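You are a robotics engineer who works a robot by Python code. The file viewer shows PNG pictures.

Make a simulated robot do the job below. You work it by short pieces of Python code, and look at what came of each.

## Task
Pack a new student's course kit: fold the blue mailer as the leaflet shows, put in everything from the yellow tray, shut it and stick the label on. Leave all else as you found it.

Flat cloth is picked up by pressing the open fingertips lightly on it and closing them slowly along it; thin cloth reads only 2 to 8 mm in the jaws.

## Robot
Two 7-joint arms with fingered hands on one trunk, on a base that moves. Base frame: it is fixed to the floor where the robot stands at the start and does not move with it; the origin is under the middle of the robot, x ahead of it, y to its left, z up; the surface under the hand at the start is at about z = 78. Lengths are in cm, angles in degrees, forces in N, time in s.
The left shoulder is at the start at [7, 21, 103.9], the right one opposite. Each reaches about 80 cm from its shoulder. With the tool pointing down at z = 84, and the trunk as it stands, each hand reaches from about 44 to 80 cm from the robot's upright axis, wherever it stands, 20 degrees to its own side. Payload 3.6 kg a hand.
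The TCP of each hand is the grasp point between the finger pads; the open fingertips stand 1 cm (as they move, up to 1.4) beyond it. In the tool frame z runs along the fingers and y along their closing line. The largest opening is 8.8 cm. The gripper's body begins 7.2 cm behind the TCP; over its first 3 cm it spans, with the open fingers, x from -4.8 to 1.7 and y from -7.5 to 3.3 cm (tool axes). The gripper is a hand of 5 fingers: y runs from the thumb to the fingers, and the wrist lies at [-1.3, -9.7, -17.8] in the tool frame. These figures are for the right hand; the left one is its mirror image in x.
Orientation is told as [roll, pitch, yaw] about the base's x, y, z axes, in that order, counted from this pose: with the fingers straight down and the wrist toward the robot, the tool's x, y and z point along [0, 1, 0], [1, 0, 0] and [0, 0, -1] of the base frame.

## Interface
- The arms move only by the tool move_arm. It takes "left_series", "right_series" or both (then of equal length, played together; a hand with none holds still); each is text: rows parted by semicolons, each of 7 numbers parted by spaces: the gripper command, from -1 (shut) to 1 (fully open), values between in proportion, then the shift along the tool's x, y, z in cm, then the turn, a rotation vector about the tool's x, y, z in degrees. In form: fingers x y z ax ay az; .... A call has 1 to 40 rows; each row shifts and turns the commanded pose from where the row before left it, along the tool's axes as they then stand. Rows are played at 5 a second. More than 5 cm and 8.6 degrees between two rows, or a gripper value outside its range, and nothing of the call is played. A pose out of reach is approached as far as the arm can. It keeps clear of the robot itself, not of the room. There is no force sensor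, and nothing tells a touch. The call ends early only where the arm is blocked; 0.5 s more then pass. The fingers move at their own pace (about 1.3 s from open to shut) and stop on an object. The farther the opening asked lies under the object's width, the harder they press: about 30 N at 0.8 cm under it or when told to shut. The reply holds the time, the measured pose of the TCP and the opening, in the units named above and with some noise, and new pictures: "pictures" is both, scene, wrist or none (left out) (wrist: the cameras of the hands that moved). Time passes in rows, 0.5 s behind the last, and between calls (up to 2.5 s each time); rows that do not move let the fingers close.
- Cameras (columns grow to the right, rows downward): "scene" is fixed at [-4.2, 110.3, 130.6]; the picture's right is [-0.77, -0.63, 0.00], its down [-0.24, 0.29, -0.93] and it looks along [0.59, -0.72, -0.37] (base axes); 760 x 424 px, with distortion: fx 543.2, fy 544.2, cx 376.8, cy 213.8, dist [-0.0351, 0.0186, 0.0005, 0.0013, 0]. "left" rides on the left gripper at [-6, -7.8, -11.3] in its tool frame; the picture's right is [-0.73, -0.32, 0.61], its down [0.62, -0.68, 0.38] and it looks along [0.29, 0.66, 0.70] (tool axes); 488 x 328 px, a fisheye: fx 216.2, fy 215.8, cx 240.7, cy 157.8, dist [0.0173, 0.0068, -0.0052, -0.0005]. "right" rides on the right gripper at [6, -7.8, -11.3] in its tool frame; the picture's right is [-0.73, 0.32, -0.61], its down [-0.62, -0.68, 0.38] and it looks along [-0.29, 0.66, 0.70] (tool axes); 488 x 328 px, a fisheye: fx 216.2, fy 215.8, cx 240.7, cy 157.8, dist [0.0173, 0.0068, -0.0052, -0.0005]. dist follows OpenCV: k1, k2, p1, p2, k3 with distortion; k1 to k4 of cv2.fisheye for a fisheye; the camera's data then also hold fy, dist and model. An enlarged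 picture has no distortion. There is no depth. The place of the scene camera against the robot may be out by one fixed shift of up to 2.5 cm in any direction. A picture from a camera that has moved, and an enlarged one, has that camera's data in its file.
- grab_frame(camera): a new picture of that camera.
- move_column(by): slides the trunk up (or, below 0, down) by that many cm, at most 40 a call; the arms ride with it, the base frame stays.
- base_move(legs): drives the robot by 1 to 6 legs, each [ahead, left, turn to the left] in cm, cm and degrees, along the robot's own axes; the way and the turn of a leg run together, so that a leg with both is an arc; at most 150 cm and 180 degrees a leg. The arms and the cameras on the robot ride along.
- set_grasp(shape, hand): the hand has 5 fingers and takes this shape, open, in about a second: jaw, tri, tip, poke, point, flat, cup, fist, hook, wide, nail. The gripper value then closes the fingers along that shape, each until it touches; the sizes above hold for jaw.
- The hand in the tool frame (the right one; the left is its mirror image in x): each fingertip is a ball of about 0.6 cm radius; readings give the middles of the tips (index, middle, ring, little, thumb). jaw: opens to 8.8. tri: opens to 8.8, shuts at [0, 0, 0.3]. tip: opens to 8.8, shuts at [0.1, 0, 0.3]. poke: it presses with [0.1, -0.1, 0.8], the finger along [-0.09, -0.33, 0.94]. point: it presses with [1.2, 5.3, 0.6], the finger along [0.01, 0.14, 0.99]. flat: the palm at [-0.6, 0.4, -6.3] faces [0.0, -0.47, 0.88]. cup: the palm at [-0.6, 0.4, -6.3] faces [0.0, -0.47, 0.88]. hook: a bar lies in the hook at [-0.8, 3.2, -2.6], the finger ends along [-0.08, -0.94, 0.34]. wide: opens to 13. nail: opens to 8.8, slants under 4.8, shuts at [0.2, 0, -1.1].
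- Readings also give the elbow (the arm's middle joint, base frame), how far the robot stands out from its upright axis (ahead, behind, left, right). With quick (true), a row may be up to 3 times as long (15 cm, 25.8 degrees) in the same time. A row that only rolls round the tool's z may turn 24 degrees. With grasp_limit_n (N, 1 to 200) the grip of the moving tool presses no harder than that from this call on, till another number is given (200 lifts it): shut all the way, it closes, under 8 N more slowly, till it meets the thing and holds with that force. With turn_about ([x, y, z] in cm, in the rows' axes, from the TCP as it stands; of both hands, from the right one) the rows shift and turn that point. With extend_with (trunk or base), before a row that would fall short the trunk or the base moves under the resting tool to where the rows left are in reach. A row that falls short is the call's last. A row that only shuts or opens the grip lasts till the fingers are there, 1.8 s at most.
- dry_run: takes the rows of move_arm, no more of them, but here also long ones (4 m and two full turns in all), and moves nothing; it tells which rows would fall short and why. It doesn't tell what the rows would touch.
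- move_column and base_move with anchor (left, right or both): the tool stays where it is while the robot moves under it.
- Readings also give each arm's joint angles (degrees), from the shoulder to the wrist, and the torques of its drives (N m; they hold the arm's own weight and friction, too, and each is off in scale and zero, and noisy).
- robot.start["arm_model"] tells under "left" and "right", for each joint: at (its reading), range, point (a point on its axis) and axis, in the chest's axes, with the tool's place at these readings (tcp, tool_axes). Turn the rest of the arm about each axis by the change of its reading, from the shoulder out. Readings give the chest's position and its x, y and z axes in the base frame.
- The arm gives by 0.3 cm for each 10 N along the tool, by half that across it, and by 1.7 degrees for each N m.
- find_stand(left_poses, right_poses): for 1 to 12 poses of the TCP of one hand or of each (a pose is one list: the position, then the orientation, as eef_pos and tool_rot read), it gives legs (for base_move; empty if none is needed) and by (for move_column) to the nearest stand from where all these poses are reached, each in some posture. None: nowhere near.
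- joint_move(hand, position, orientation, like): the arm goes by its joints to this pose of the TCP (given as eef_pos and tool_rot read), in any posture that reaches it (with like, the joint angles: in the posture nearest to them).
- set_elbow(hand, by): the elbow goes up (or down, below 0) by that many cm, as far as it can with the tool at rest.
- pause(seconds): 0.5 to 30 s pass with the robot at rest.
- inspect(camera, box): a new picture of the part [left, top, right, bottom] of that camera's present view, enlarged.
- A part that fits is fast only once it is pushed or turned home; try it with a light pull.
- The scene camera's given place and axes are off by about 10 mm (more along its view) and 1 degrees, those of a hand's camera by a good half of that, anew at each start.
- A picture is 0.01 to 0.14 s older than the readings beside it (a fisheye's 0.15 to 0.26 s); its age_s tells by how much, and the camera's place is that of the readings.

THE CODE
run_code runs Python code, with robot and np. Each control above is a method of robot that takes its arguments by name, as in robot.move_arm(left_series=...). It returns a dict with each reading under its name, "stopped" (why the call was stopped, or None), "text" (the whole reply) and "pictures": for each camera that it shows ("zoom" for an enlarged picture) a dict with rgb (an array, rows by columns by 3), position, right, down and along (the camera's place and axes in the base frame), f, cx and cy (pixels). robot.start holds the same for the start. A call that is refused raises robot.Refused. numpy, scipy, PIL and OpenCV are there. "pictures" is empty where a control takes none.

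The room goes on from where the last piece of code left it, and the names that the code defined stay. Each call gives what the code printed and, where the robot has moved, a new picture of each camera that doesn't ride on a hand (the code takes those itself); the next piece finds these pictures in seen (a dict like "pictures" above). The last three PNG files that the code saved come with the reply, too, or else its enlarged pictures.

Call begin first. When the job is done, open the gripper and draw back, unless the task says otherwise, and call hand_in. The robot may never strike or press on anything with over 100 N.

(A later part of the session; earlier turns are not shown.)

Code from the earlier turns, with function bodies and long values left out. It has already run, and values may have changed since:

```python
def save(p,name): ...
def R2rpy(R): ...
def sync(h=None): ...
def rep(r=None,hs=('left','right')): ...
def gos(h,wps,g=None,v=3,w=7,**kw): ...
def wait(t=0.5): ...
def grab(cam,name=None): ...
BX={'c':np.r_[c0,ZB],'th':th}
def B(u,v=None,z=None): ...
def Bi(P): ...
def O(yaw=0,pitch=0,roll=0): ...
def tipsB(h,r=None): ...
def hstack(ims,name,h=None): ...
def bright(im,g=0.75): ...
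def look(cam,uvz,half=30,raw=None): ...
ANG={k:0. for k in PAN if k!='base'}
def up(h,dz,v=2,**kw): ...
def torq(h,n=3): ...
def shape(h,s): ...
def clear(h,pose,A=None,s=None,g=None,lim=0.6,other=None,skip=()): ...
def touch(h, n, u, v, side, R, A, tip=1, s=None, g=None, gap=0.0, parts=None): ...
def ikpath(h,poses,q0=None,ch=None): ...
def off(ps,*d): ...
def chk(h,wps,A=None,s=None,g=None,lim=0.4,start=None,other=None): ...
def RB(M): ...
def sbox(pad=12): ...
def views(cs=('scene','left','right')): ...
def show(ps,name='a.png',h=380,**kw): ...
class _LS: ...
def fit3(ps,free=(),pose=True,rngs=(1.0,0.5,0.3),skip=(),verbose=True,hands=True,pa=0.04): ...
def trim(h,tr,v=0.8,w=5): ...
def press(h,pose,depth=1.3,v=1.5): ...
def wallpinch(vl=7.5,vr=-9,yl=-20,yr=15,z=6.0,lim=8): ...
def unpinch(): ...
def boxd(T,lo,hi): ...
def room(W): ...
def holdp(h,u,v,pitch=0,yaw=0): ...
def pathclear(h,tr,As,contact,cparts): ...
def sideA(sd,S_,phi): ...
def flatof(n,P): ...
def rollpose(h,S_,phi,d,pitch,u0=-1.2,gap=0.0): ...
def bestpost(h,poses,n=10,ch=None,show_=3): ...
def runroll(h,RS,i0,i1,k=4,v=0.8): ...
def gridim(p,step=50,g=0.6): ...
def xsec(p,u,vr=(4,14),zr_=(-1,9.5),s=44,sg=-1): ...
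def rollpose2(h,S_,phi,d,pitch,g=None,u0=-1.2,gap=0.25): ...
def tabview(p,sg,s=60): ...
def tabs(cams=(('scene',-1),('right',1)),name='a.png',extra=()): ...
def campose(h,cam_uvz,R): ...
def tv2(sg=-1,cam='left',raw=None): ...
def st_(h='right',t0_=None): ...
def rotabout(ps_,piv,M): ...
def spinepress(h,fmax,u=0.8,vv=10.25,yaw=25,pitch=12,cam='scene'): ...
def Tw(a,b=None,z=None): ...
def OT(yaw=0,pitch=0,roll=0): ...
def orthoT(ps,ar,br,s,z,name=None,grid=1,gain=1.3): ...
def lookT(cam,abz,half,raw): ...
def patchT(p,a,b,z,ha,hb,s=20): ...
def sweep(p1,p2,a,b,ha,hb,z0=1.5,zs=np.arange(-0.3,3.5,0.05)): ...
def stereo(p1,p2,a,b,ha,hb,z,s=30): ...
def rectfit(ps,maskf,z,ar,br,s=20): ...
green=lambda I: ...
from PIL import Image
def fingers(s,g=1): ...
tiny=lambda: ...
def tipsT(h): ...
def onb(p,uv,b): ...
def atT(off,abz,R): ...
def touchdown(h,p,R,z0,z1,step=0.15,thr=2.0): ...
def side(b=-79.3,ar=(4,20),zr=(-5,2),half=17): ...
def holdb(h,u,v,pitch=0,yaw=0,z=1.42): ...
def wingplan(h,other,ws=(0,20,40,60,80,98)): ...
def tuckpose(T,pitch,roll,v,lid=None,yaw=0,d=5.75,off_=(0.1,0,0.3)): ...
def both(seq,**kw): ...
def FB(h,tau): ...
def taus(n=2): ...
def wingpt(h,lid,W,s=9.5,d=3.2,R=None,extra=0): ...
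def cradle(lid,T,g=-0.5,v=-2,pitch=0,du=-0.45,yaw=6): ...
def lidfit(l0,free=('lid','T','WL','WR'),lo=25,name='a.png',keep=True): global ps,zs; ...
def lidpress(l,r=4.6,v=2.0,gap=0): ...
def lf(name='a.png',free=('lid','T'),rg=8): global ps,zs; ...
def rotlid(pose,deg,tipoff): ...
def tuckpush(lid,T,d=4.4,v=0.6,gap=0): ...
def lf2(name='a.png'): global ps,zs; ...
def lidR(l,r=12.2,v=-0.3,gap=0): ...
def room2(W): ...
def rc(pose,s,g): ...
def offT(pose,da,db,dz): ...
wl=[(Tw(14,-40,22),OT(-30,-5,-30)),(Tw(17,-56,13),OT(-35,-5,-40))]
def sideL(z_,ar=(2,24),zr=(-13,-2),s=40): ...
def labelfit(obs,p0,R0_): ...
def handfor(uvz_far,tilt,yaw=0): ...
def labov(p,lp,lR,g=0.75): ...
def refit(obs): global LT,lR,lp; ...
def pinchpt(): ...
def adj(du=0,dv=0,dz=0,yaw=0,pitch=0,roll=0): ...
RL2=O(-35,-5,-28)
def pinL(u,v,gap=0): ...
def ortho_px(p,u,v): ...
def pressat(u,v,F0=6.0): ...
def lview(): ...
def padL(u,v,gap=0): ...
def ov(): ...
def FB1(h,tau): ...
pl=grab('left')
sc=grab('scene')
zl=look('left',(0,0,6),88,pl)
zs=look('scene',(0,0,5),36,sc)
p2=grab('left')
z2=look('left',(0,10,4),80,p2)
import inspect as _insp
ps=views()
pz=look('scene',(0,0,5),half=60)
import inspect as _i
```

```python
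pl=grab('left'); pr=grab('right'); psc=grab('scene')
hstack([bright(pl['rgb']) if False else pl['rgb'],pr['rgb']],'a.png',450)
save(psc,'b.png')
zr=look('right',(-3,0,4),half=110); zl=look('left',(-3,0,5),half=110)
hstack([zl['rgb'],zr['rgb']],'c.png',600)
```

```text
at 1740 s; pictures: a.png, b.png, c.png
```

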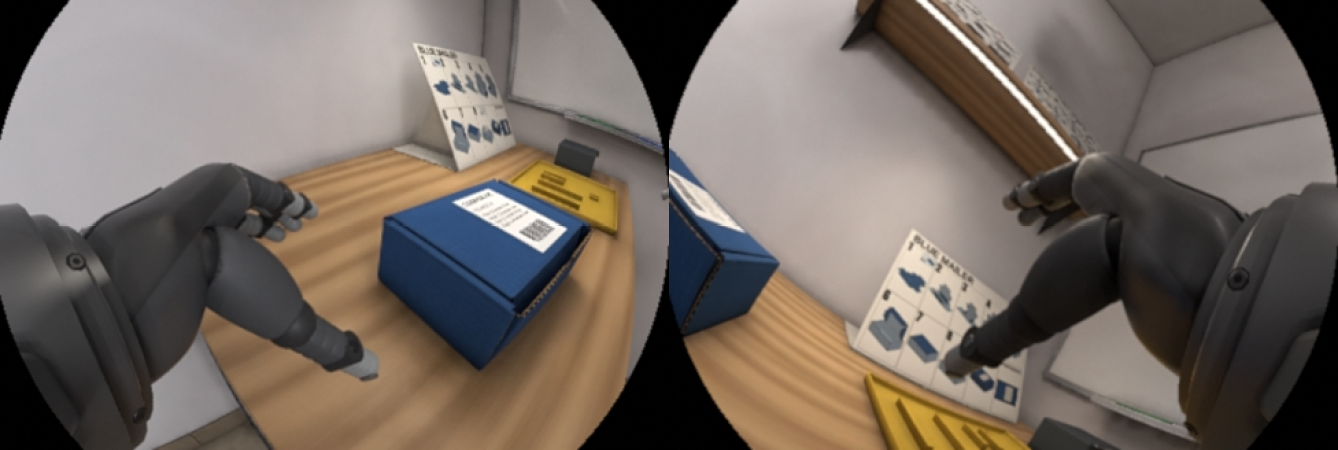

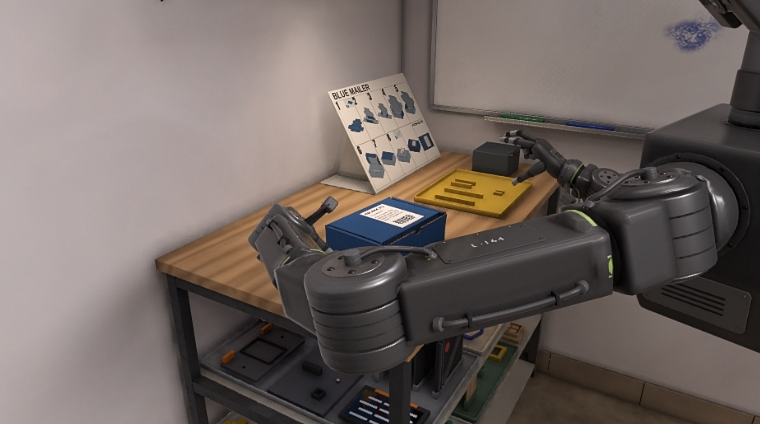

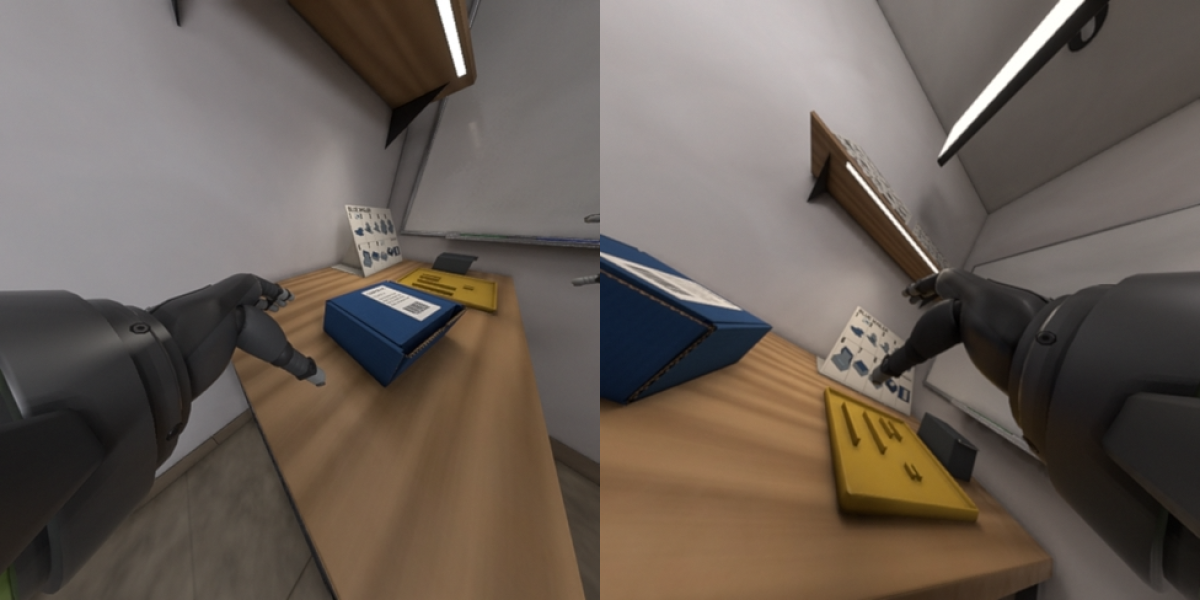

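```python
print(R2rpy(RL2))
ANG['F']=84.5; ANG['lid']=94
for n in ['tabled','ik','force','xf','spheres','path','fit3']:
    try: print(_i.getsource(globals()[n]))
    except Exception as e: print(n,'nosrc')
for (yaw,pitch,roll) in [(-10,0,-20),(-20,0,-30),(-30,0,-30),(-10,-10,-30),(-45,0,-20),(-60,-10,-10),(-60,-20,0),(-80,-30,0),(-20,10,-30)]:
    R=O(yaw,pitch,roll)
    ps_=touch('left','K',7.15+6.0,3.0,-1,R,ANG,tip=0,s='poke',g=1,gap=0)
    e,m,q=ikpath('left',[ps_])[-1]
    print((yaw,pitch,roll),Bi(ps_[0]).round(1),round(e,2),round(m,1),q.round(0),clear('left',ps_,s='poke',g=1))
for (yaw,pitch,roll) in [(0,-70,0),(0,-60,0),(0,-50,0),(15,-60,0),(15,-50,0),(15,-70,0)]:
    R=O(yaw,pitch,roll)
    ps_=touch('right','F',-7.15-6.0,3.0,-1,R,ANG,tip=0,s='poke',g=1,gap=0)
    e,m,q=ikpath('right',[ps_])[-1]
    print((yaw,pitch,roll),Bi(ps_[0]).round(1),round(e,2),round(m,1),q.round(0),clear('right',ps_,s='poke',g=1))
```

```text
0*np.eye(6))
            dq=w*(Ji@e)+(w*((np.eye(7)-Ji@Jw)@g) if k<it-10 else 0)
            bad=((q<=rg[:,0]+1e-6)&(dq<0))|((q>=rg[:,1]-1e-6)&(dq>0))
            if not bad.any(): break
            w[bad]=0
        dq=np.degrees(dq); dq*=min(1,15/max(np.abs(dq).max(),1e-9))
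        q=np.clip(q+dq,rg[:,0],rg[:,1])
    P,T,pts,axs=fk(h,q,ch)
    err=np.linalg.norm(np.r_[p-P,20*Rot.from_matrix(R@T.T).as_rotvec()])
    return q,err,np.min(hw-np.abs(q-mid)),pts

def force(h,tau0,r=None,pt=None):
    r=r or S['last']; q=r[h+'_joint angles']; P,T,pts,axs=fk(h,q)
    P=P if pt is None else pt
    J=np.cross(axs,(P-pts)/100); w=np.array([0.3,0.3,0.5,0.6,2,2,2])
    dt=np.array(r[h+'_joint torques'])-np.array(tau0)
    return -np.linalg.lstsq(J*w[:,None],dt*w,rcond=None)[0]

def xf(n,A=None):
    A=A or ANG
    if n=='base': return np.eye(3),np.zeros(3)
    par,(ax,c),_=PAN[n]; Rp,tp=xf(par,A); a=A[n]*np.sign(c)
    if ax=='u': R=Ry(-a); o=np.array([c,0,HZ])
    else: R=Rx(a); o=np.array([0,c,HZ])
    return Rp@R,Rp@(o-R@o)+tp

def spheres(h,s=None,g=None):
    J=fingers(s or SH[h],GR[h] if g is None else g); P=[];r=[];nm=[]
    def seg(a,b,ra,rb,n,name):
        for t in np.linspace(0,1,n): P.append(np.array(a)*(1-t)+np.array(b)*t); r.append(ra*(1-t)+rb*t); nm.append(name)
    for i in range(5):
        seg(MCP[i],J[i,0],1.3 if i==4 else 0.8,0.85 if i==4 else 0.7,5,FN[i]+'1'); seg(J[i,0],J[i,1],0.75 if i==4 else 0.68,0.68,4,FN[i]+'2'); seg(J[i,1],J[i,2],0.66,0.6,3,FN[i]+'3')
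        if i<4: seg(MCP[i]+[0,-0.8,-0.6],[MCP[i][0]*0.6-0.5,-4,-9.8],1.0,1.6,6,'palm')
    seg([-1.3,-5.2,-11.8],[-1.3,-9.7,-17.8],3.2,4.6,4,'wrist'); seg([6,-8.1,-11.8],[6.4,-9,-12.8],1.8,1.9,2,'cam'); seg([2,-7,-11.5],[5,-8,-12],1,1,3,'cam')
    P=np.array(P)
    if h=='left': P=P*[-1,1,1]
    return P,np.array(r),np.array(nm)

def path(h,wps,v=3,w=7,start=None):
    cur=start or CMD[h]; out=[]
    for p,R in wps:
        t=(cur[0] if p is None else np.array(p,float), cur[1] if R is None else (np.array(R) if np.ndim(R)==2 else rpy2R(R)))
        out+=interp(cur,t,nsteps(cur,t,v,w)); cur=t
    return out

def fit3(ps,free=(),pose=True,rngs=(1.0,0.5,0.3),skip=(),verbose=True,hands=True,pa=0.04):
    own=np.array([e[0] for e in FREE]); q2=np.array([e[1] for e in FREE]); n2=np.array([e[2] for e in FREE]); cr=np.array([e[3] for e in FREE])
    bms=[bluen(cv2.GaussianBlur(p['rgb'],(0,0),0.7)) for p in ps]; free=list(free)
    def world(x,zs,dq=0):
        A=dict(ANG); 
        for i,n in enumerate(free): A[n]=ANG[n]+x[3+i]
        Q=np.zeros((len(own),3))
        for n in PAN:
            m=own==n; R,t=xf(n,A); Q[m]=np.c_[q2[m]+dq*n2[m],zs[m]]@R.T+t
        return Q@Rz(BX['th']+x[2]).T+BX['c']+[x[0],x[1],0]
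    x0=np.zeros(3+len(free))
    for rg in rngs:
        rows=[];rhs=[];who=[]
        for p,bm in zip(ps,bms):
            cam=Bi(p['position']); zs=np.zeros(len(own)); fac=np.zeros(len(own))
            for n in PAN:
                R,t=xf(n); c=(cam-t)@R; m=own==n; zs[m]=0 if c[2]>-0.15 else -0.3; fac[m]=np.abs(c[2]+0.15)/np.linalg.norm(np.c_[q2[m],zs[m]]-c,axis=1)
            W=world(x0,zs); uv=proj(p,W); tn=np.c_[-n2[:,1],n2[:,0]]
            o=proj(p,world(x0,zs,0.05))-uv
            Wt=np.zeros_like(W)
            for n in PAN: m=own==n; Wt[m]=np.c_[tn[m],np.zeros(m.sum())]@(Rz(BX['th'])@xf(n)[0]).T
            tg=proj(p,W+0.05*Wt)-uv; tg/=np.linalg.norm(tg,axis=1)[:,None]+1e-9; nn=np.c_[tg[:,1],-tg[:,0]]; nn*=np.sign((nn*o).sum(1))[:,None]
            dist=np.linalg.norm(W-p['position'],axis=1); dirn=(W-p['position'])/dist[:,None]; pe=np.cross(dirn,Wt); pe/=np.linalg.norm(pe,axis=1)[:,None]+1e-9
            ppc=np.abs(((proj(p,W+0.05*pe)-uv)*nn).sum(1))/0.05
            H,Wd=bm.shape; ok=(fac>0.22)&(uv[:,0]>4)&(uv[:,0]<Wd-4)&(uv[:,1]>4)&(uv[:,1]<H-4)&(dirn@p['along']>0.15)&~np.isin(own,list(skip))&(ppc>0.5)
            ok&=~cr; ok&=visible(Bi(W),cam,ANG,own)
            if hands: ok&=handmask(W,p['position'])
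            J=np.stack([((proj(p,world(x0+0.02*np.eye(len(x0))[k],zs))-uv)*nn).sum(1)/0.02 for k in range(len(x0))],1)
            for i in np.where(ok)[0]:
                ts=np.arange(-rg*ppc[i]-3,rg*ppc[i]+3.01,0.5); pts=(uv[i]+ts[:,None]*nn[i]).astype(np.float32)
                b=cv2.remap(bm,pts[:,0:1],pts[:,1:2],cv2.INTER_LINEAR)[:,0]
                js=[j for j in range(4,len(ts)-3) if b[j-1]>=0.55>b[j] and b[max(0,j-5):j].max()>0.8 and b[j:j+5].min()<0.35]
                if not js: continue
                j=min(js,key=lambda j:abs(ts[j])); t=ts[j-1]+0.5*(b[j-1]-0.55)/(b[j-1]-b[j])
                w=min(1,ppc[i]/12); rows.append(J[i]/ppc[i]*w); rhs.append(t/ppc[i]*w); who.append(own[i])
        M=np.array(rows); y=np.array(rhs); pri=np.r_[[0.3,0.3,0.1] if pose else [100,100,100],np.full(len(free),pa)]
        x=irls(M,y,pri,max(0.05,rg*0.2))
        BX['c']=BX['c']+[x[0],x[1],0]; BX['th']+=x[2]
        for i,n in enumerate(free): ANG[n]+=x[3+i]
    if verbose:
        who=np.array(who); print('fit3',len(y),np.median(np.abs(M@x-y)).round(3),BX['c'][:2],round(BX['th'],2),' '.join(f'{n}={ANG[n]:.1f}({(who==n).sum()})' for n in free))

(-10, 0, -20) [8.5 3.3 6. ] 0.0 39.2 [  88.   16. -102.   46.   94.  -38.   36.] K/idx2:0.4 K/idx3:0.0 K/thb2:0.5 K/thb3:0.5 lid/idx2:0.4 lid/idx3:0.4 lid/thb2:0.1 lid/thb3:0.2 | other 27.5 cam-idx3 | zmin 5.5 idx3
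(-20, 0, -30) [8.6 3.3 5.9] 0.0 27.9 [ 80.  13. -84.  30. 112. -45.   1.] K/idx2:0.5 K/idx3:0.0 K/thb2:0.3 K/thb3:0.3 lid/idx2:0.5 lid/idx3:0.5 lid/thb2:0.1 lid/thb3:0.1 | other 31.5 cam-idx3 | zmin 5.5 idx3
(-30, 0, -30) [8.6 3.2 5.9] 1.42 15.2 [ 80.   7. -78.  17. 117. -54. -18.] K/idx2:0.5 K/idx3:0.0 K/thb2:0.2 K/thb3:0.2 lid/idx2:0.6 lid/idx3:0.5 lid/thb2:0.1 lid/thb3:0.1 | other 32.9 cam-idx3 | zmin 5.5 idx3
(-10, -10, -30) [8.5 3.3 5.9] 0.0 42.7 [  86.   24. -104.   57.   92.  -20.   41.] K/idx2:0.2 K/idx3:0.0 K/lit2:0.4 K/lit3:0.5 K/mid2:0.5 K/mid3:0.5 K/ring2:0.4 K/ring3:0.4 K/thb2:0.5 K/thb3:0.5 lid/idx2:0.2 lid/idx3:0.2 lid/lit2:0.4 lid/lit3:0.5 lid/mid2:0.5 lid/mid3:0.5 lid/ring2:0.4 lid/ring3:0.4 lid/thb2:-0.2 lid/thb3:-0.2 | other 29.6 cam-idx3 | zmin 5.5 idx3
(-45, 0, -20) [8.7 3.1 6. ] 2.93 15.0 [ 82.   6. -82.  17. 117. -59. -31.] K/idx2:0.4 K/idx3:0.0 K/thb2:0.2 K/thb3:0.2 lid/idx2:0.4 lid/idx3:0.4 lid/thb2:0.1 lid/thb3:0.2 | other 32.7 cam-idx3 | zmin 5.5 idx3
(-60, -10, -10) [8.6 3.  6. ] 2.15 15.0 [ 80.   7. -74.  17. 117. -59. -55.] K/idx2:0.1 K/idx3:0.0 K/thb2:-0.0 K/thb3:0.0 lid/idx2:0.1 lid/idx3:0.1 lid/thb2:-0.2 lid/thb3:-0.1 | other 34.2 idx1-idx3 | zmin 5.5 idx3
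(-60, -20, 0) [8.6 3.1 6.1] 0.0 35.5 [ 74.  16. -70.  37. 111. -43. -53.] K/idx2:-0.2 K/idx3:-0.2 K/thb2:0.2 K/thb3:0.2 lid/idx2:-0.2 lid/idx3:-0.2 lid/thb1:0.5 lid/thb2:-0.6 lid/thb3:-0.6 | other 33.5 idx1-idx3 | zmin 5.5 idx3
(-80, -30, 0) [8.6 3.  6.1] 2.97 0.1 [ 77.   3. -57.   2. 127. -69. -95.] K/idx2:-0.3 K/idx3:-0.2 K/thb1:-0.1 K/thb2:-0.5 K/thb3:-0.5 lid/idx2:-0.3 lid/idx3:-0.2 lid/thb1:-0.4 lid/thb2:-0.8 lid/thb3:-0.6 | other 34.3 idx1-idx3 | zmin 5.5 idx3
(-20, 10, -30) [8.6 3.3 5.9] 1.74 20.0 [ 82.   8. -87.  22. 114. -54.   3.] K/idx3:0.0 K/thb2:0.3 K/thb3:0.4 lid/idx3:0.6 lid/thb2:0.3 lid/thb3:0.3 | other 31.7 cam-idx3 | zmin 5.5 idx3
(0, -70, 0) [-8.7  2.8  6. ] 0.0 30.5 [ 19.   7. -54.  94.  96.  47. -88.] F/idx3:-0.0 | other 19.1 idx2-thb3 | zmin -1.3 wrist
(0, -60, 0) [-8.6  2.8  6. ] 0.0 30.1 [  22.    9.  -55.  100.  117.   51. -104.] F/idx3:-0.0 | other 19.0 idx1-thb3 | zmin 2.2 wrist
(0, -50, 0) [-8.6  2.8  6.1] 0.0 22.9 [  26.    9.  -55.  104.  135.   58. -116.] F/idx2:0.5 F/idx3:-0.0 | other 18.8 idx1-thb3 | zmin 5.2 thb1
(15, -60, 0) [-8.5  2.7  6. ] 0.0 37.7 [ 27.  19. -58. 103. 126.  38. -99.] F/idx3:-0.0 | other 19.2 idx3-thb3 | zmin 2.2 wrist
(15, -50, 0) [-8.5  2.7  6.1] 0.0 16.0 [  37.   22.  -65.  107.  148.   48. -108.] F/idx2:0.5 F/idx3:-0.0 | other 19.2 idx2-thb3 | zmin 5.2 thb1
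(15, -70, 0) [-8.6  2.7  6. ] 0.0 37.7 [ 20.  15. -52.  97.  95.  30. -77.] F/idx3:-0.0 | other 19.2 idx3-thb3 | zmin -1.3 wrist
at 1740 s; pictures: none, as the robot has not moved
```

```python
sync()
up('left',3,quiet=True); shape('left','poke'); shape('right','poke')
RLb=O(-10,0,-20)
pb=touch('left','K',7.15+6.3,3.0,-1,RLb,ANG,tip=0,s='poke',g=1,gap=0.7)
wl=[(B(3,14,14),O(-10,-10,-35)),off(pb,0.3,0,6),off(pb,0.3,0,1.5)]
chk('left',wl)
RRf=O(10,-58,0)
pf=touch('right','F',-7.15-6.0,3.0,-1,RRf,ANG,tip=0,s='poke',g=1,gap=0)
wr=[(B(-14,-10,12),O(5,-65,0)),off(pf,-3,0,1.5)]
chk('right',wr)
gos('left',wl,v=2,w=5); gos('right',wr,v=2,w=5)
ps=views(); show(ps,'a.png')
```

```text
Traceback (most recent call last):
  File "code248", line 2, in <module>
    up('left',3,quiet=True); shape('left','poke'); shape('right','poke')
    ~~^^^^^^^^^^^^^^^^^^^^^
  File "code24", line 2, in up
    def up(h,dz,v=2,**kw): return go(h,CMD[h][0]+[0,0,dz],v=v,quiet=True,**kw)
                                  ~~^^^^^^^^^^^^^^^^^^^^^^^^^^^^^^^^^^^^^^^^^^
TypeError: go() got multiple values for keyword argument 'quiet'
at 1740 s; pictures: none, as the robot has not moved
```

```python
up('left',3); shape('left','poke'); shape('right','poke')
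RLb=O(-10,0,-20)
pb=touch('left','K',7.15+6.3,3.0,-1,RLb,ANG,tip=0,s='poke',g=1,gap=0.7)
wl=[(B(3,14,14),O(-10,-10,-35)),off(pb,0.3,0,6),off(pb,0.3,0,2.5)]
a=chk('left',wl)
RRf=O(10,-58,0)
pf=touch('right','F',-7.15-6.0,3.0,-1,RRf,ANG,tip=0,s='poke',g=1,gap=0)
wr=[(B(-14,-10,12),O(5,-65,0)),off(pf,-3,0,1.5)]
b=chk('right',wr)
if not a and not b:
    gos('left',wl,v=2,w=5); gos('right',wr,v=2,w=5)
    ps=views(); show(ps,'a.png')
```

```text
chk left {} other (29.7, 'cam', 'idx3') z (8.2, 'idx3')
chk right {} other (21.0, 'idx3', 'idx3') z (4.5, 'wrist')
L [71.86 30.18 86.79] [-19.7   0.2  -9.8] w 0.0 err [ 0.2   0.36 -0.22] [0.3 0.1 0.4] q [  94   14 -111   44  107  -37   32]
R [50.55 29.64 85.9 ] [  0.1 -57.9   9.7] w 0.0 err [0.02 0.31 0.05] [ 0.   0.1 -0.1] q [  24   18  -58  113  130   48 -110]
at 1751 s; pictures: scene, a.png
```

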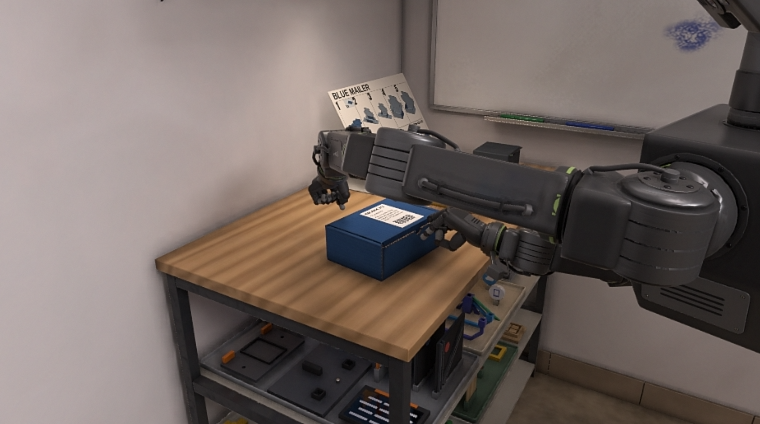

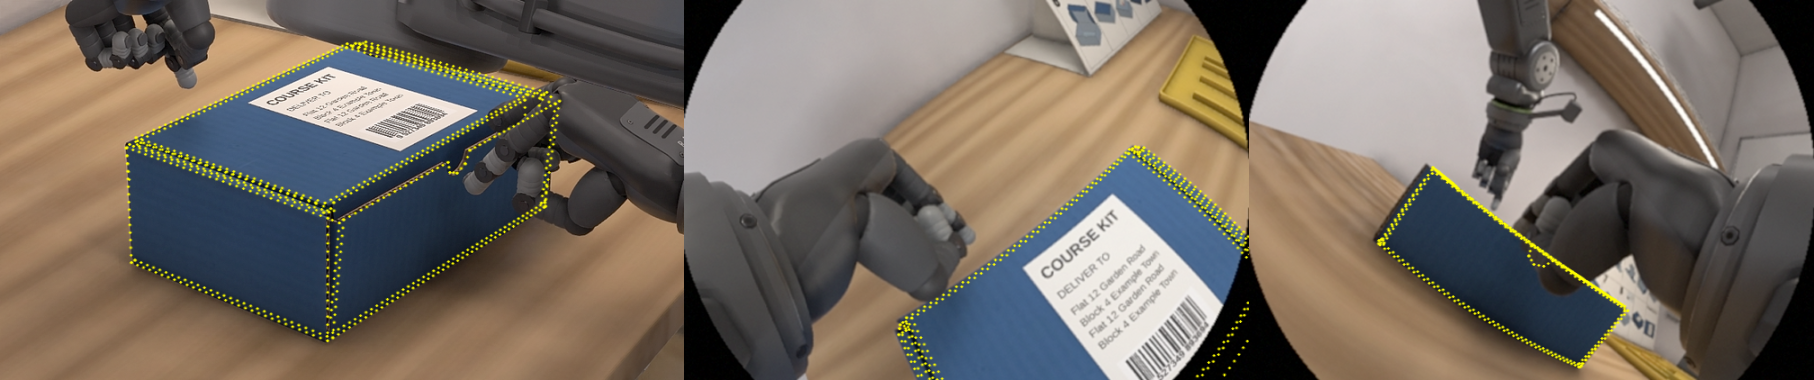

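```python
z0=look('scene',(-7.4,10.5,4),half=30)
gos('left',[off(pb,0,0,0.0)],v=1,w=5); 
gos('right',[off(pf,-0.8,0,0)],v=1,w=5)
print(tipsB('left')[0].round(2),tipsB('right')[0].round(2))
tl=torq('left',2); tr=torq('right',2)
for d in [-0.3,0.1,0.5,0.9,1.2,1.5,1.8,2.0,2.2,2.4]:
    gos('right',[off(pf,d,0,0)],v=0.3,quiet=True)
    fl,fr=FB('left',tl),FB('right',tr)
    print(d,'L',tipsB('left')[0].round(2),fl.round(1),'R',tipsB('right')[0].round(2),fr.round(1),'sep',round(tipsB('left')[0][0]-tipsB('right')[0][0],2))
    if abs(fr[0])>11 or abs(fl[0])>11: break
z1=look('scene',(-7.4,10.5,4),half=30); z2=sbox()
hstack([z0['rgb'],z1['rgb']],'a.png',420); save(z2,'b.png')
```

```text
L [71.42 30.13 84.52] [-19.8   0.2  -9.8] w 0.0 err [0.06 0.31 0.01] [0.2 0.2 0.4] q [  91   15 -112   45  104  -35   34]
R [52.84 29.47 84.65] [  0.1 -57.9   9.8] w 0.0 err [0.11 0.14 0.3 ] [0.  0.1 0. ] q [  25   17  -57  106  129   45 -106]
[9.   3.32 6.16] [-8.92  3.09  6.24]
-0.3 L [9.   3.33 6.15] [0.2 0.1 0. ] R [-8.72  3.05  6.29] [-2.5 -1.   0.5] sep 17.72
0.1 L [8.99 3.34 6.16] [-0.5  0.3  0.7] R [-8.25  3.22  6.21] [-1.7 -0.   0. ] sep 17.23
0.5 L [8.98 3.33 6.17] [-0.1  0.1  0.5] R [-7.99  3.12  6.23] [-1.3  0.   1.8] sep 16.97
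0.9 L [9.3  3.27 6.06] [ 0.7 -0.1  0.1] R [-7.33  3.08  6.2 ] [-5.9 -0.9  3.5] sep 16.63
1.2 L [9.46 3.27 6.04] [ 0.6  0.1 -0. ] R [-7.21  3.25  6.25] [-4.  -0.5  4. ] sep 16.68
1.5 L [9.45 3.27 6.08] [ 1.4 -0.1  0.3] R [-7.15  3.33  6.19] [-6.5 -2.1  7.8] sep 16.6
1.8 L [9.45 3.31 6.06] [1.4 0.1 0.8] R [-7.18  3.34  6.  ] [-7.9 -0.   8.5] sep 16.63
2.0 L [9.32 3.24 6.06] [ 2.8  0.3 -0. ] R [-6.78  3.14  5.69] [-5.1 -0.4 -1.3] sep 16.11
2.2 L [9.18 3.3  6.08] [4.1 0.2 0.1] R [-6.16  3.23  5.86] [-4.5 -0.1 -1.6] sep 15.34
2.4 L [9.14 3.39 6.17] [5.2 0.2 0.5] R [-6.26  3.3   5.8 ] [-7.2 -0.1 -1.4] sep 15.4
at 1764 s; pictures: scene, a.png, b.png
```

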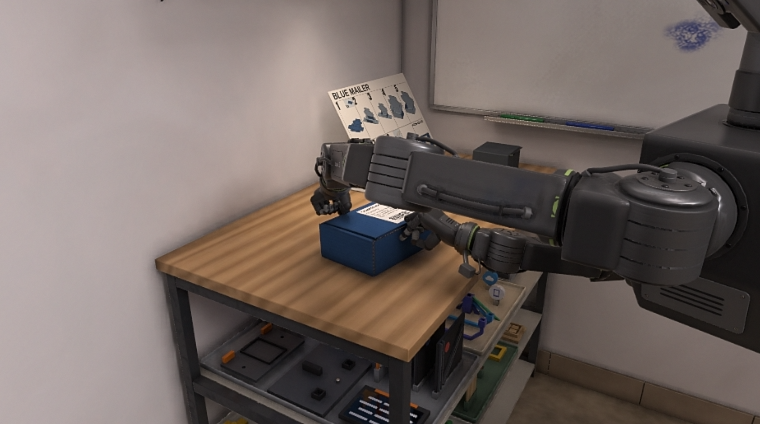

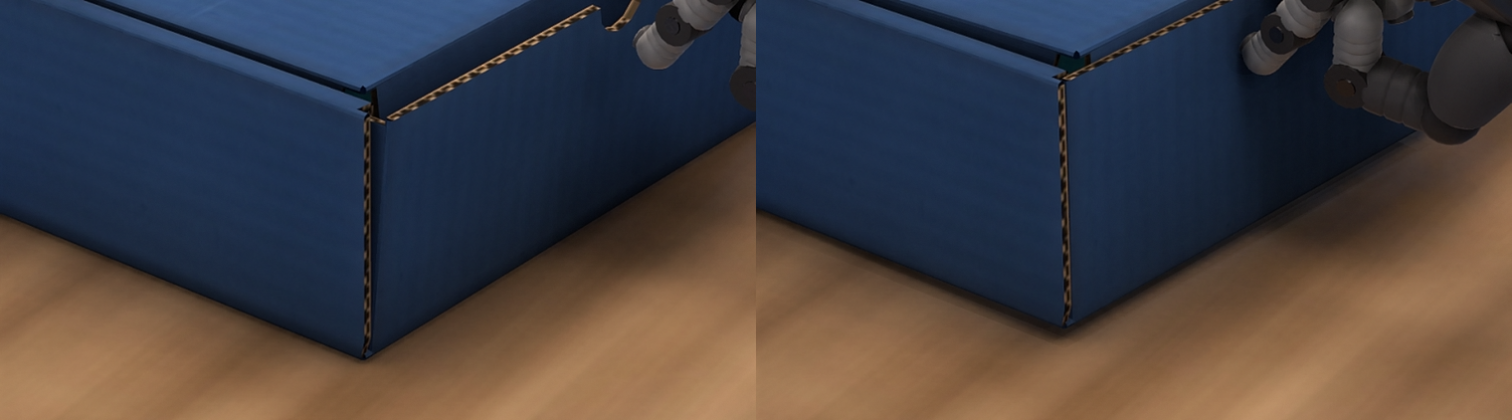

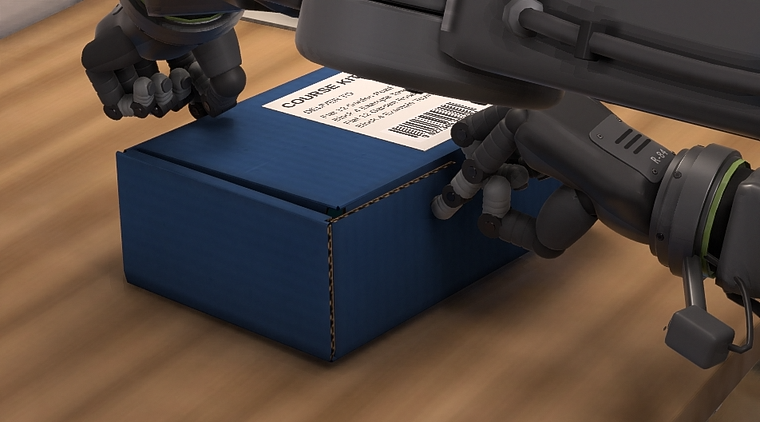

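```python
za=look('scene',(7.4,10.5,4),half=28)
gos('right',[off(pf,1.9,0,-0.2)],v=0.2,quiet=True); print(FB('left',tl).round(1),FB('right',tr).round(1),tipsB('left')[0].round(2),tipsB('right')[0].round(2))
gos('right',[off(pf,1.0,0,-0.2),off(pf,-2,0,0.5)],v=0.4,quiet=True); 
gos('left',[off(pb,1.2,0,0.3),off(pb,1.2,0,4)],v=0.6,quiet=True)
wait(1)
zb=look('scene',(7.4,10.5,4),half=28); zc=look('scene',(-6.4,10.5,4),half=28)
hstack([za['rgb'],zb['rgb']],'a.png',420); save(zc,'b.png'); save(sbox(),'c.png')
```

```text
[4.1 0.2 0.7] [-3.6 -0.1 -1.7] [9.24 3.21 6.16] [-6.22  3.07  6.07]
at 1771 s; pictures: scene, a.png, b.png, c.png
```

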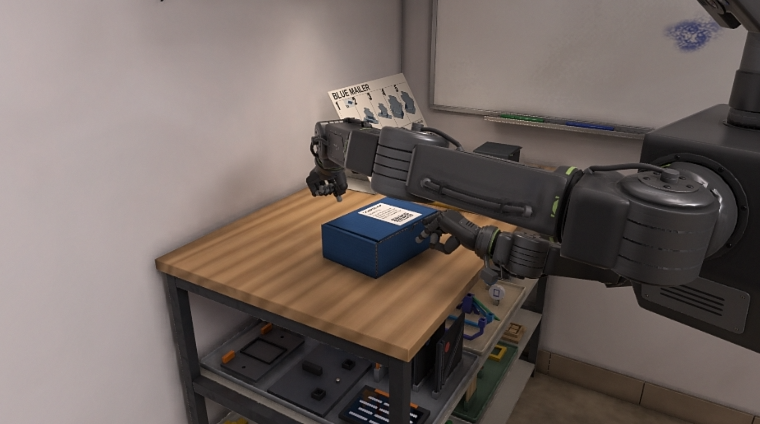

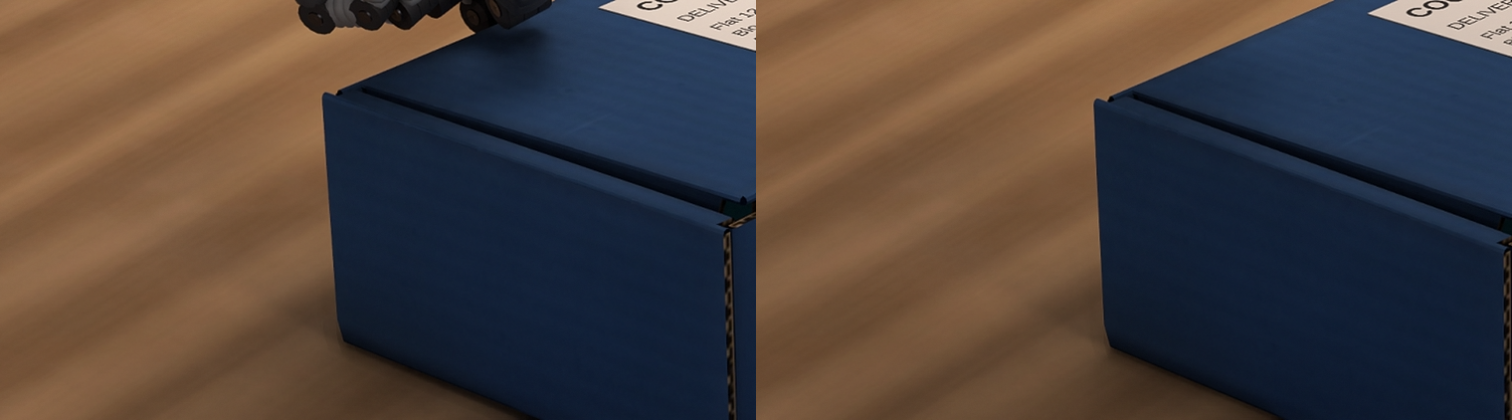

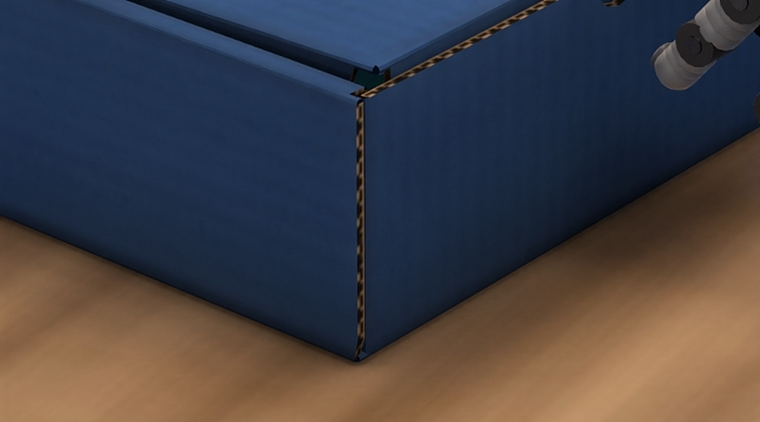

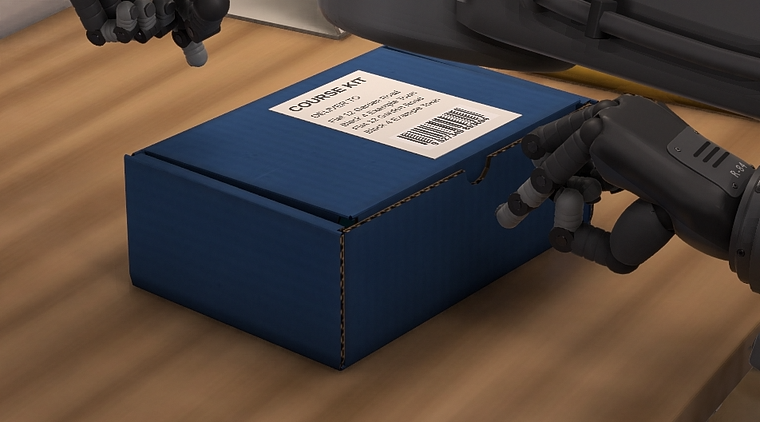

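```python
ANG['F']=90; ANG['K']=90; ANG['lid']=90; BX['c']=B(1.0,0,0)
gos('right',[(B(-15,-6,11),O(10,-62,0))],v=2,w=5,quiet=True)
gos('left',[(B(6,10,14),O(-10,-8,-30))],v=2,w=5,quiet=True)
ps=[sbox(),look('left',(0,0,5),half=110),look('right',(-5,0,4),half=100)]
fit3(ps,['F','K','lid'],rngs=(1.0,0.5,0.3),pa=0.04)
show(ps,'a.png',h=450)
hstack([p['rgb'] for p in ps[1:]],'b.png',650)
```

```text
fit3 677 0.079 [63.35 26.54] -1.0 F=89.3(129) K=91.5(59) lid=86.3(85)
at 1774 s; pictures: scene, a.png, b.png
```

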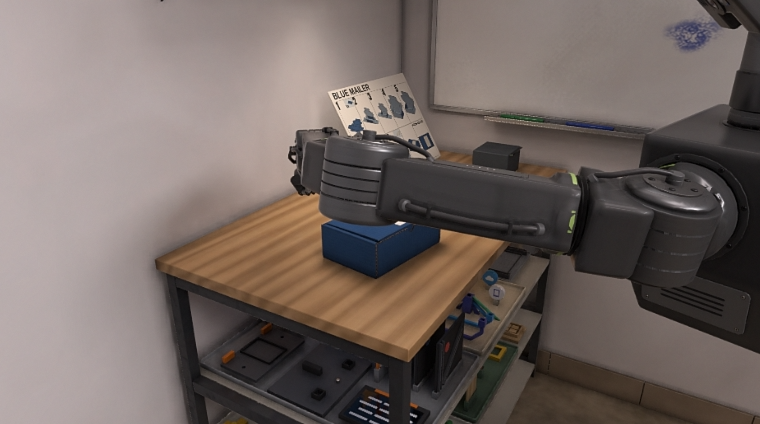

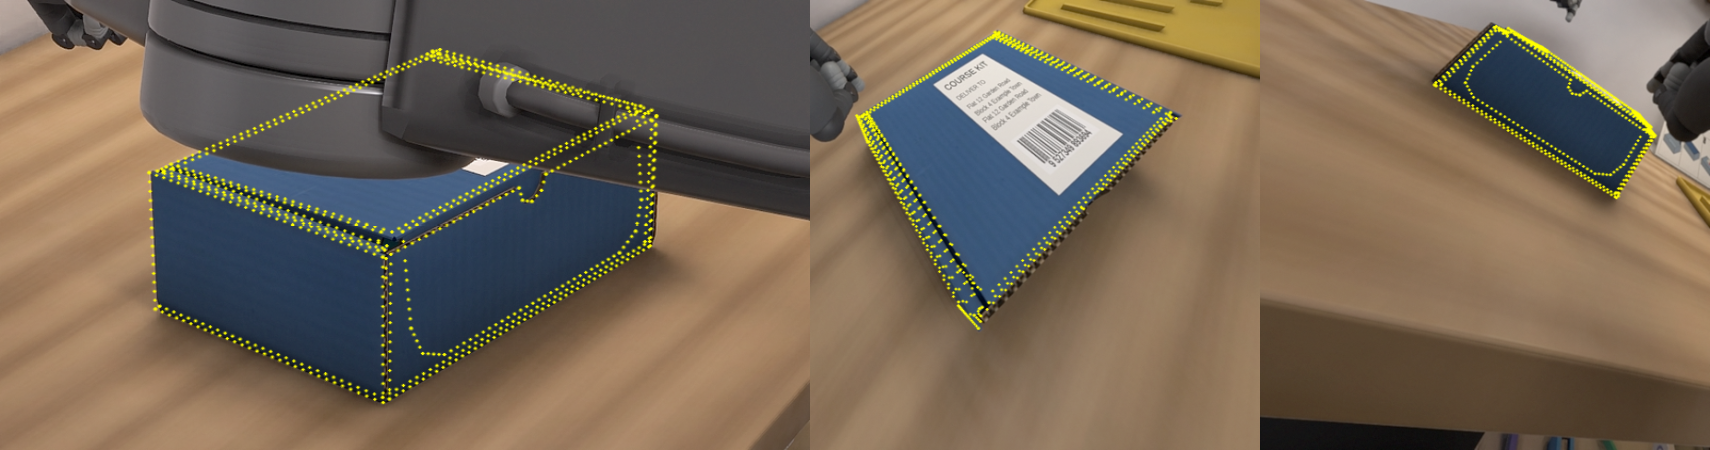

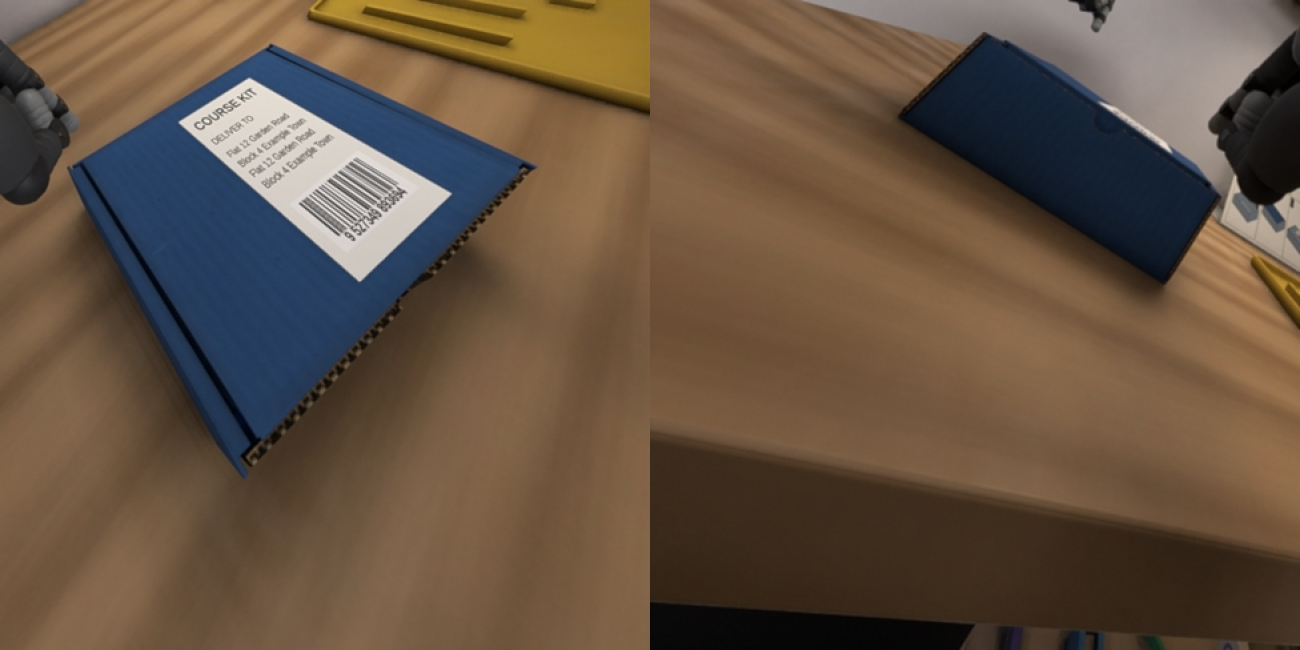

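```python
sync('left')
pp=pinL(-4.8,3.5,0)
print(Bi(pp[0]).round(2),R2rpy(pp[1]).round(1))
w=[off(pp,0,0,4),off(pp,0,0,1)]
if not chk('left',w):
    gos('left',w,v=1.5,w=5)
    tl=torq('left',2)
    for d in [0.3,0,-0.25,-0.5,-0.7,-0.85,-1.0]:
        gos('left',[off(pp,0,0,d)],v=0.3,quiet=True)
        f=FB('left',tl); t=tipsB('left')[0]; print(d,t.round(2),f.round(1))
        if f[2]>10 or t[2]<7.45: break
    za=sbox()
    gos('left',[off(pp,0,0,0.5),off(pp,0,0,4)],v=0.6,quiet=True)
    hstack([za['rgb'],sbox()['rgb']],'a.png',420)
```

```text
[-4.6   3.66  8.5 ] [-28.   -5.  -40.1]
chk left {} other (12.6, 'idx3', 'idx3') z (9.1, 'idx3')
L [58.72 30.22 87.9 ] [-28.3  -4.9 -40.3] w 0.0 err [-0.09 -0.06  0.1 ] [-0.2  0.3 -0.2] q [ 88  37 -96  79 115 -37   4]
0.3 [-4.88  3.55  8.91] [-0.4  0.   0. ]
0 [-4.86  3.61  8.58] [-0.2  0.7  0.7]
-0.25 [-4.65  3.48  8.35] [-0.5  0.9  2.1]
-0.5 [-4.63  3.49  7.75] [-0.8  0.5  1.5]
-0.7 [-4.48  3.22  7.75] [0.4 0.4 1. ]
-0.85 [-4.68  3.42  7.63] [ 0.7 -0.1  1.8]
-1.0 [-4.65  3.36  7.57] [ 0.8 -0.2  3.4]
at 1785 s; pictures: scene, a.png
```

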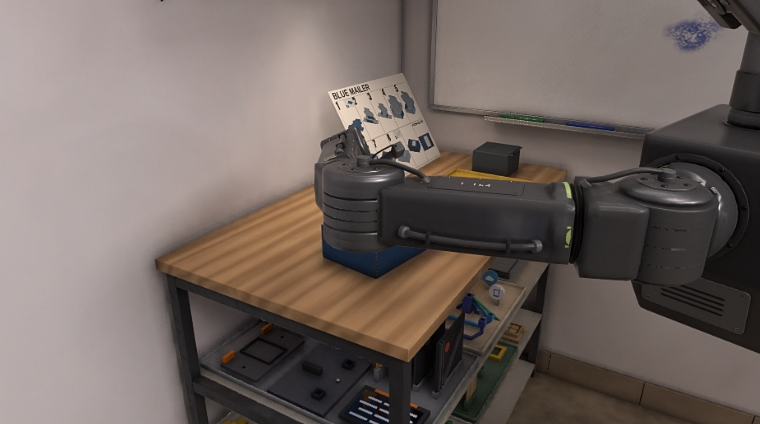

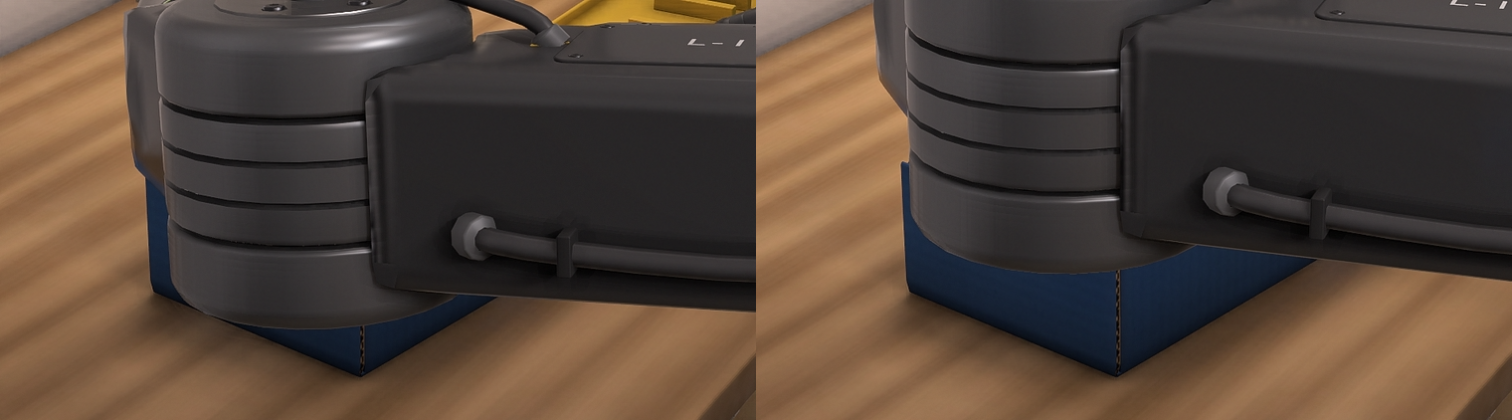

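```python
gos('left',[(B(2,14,20),O(-10,-10,-35))],v=2,w=5)
wait(2)
ps=[sbox(),look('left',(0,0,5),half=90),look('right',(-5,0,4),half=70)]
fit3(ps,['F','K','lid'],rngs=(0.6,0.4,0.3),pa=0.04)
save(ps[0],'a.png')
hstack([p['rgb'] for p in ps[1:]],'b.png',650)
```

```text
L [65.75 40.71 98.16] [-35.3  -9.5 -11.2] w 0.0 err [ 0.16  0.21 -0.14] [-0.2  0.5 -0.3] q [ 100   49 -101   82  104  -31   34]
fit3 531 0.085 [63.28 26.5 ] -1.24 F=90.1(95) K=90.9(41) lid=84.9(103)
at 1789 s; pictures: scene, a.png, b.png
```

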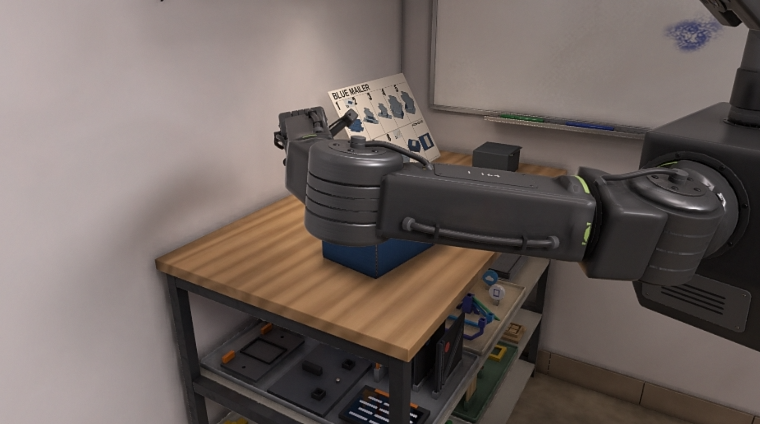

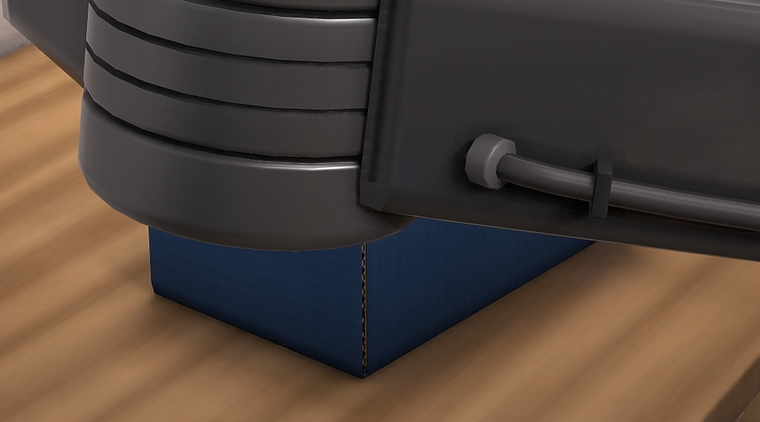

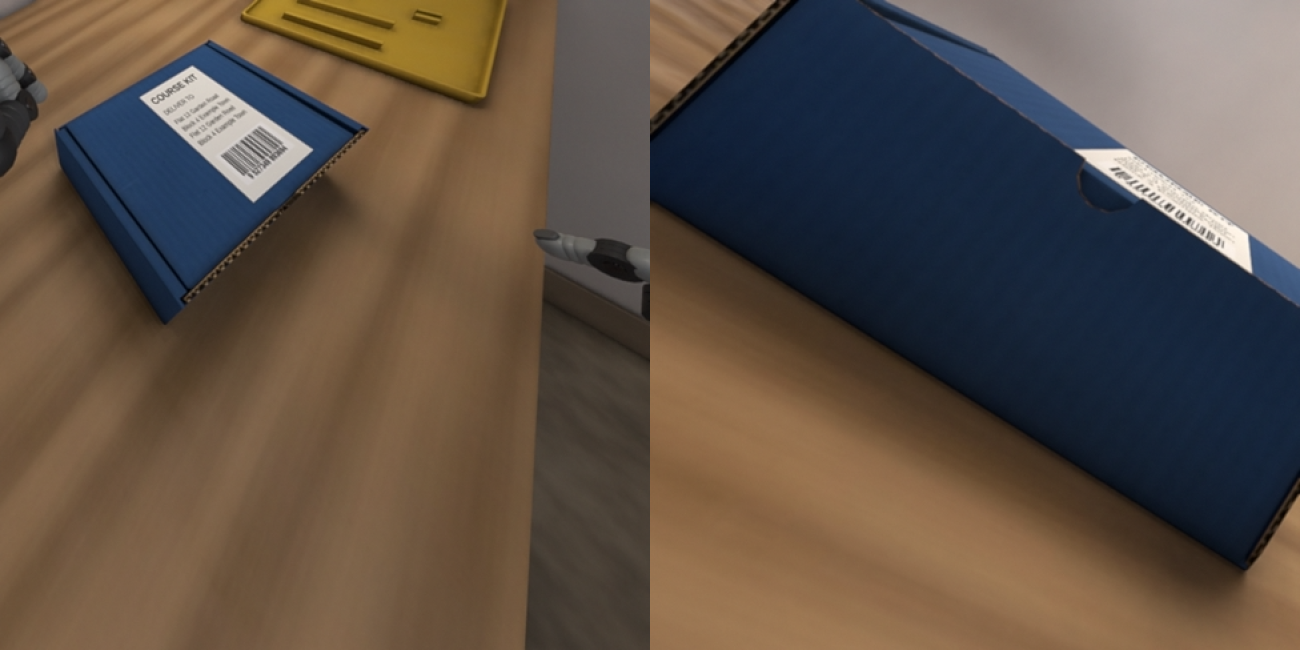

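```python
gos('left',[(B(-8,26,28),O(-10,-20,-30))],v=2.5,w=5)
gos('right',[(B(-14,-22,14),O(25,-60,0))],v=2,w=5)
wait(1)
z1=sbox(); z2=look('scene',(-6,10.5,5),half=28)
zr=look('right',(0,-6,4),half=90)
save(z1,'a.png'); save(z2,'b.png'); hstack([grab('right')['rgb'],zr['rgb']],'c.png',600)
```

```text
L [ 56.06  52.82 106.27] [-30.4 -19.8 -11.2] w 0.0 err [ 0.22  0.15 -0.03] [-0.3  0.3 -0.1] q [110  79 -96 108  99 -38  31]
R [48.79  4.83 92.38] [  0.3 -60.   23.4] w 0.0 err [-0.01  0.02  0.08] [ 0.1  0.1 -0.1] q [  9  59 -21 118 133   4 -75]
at 1794 s; pictures: scene, a.png, b.png, c.png
```

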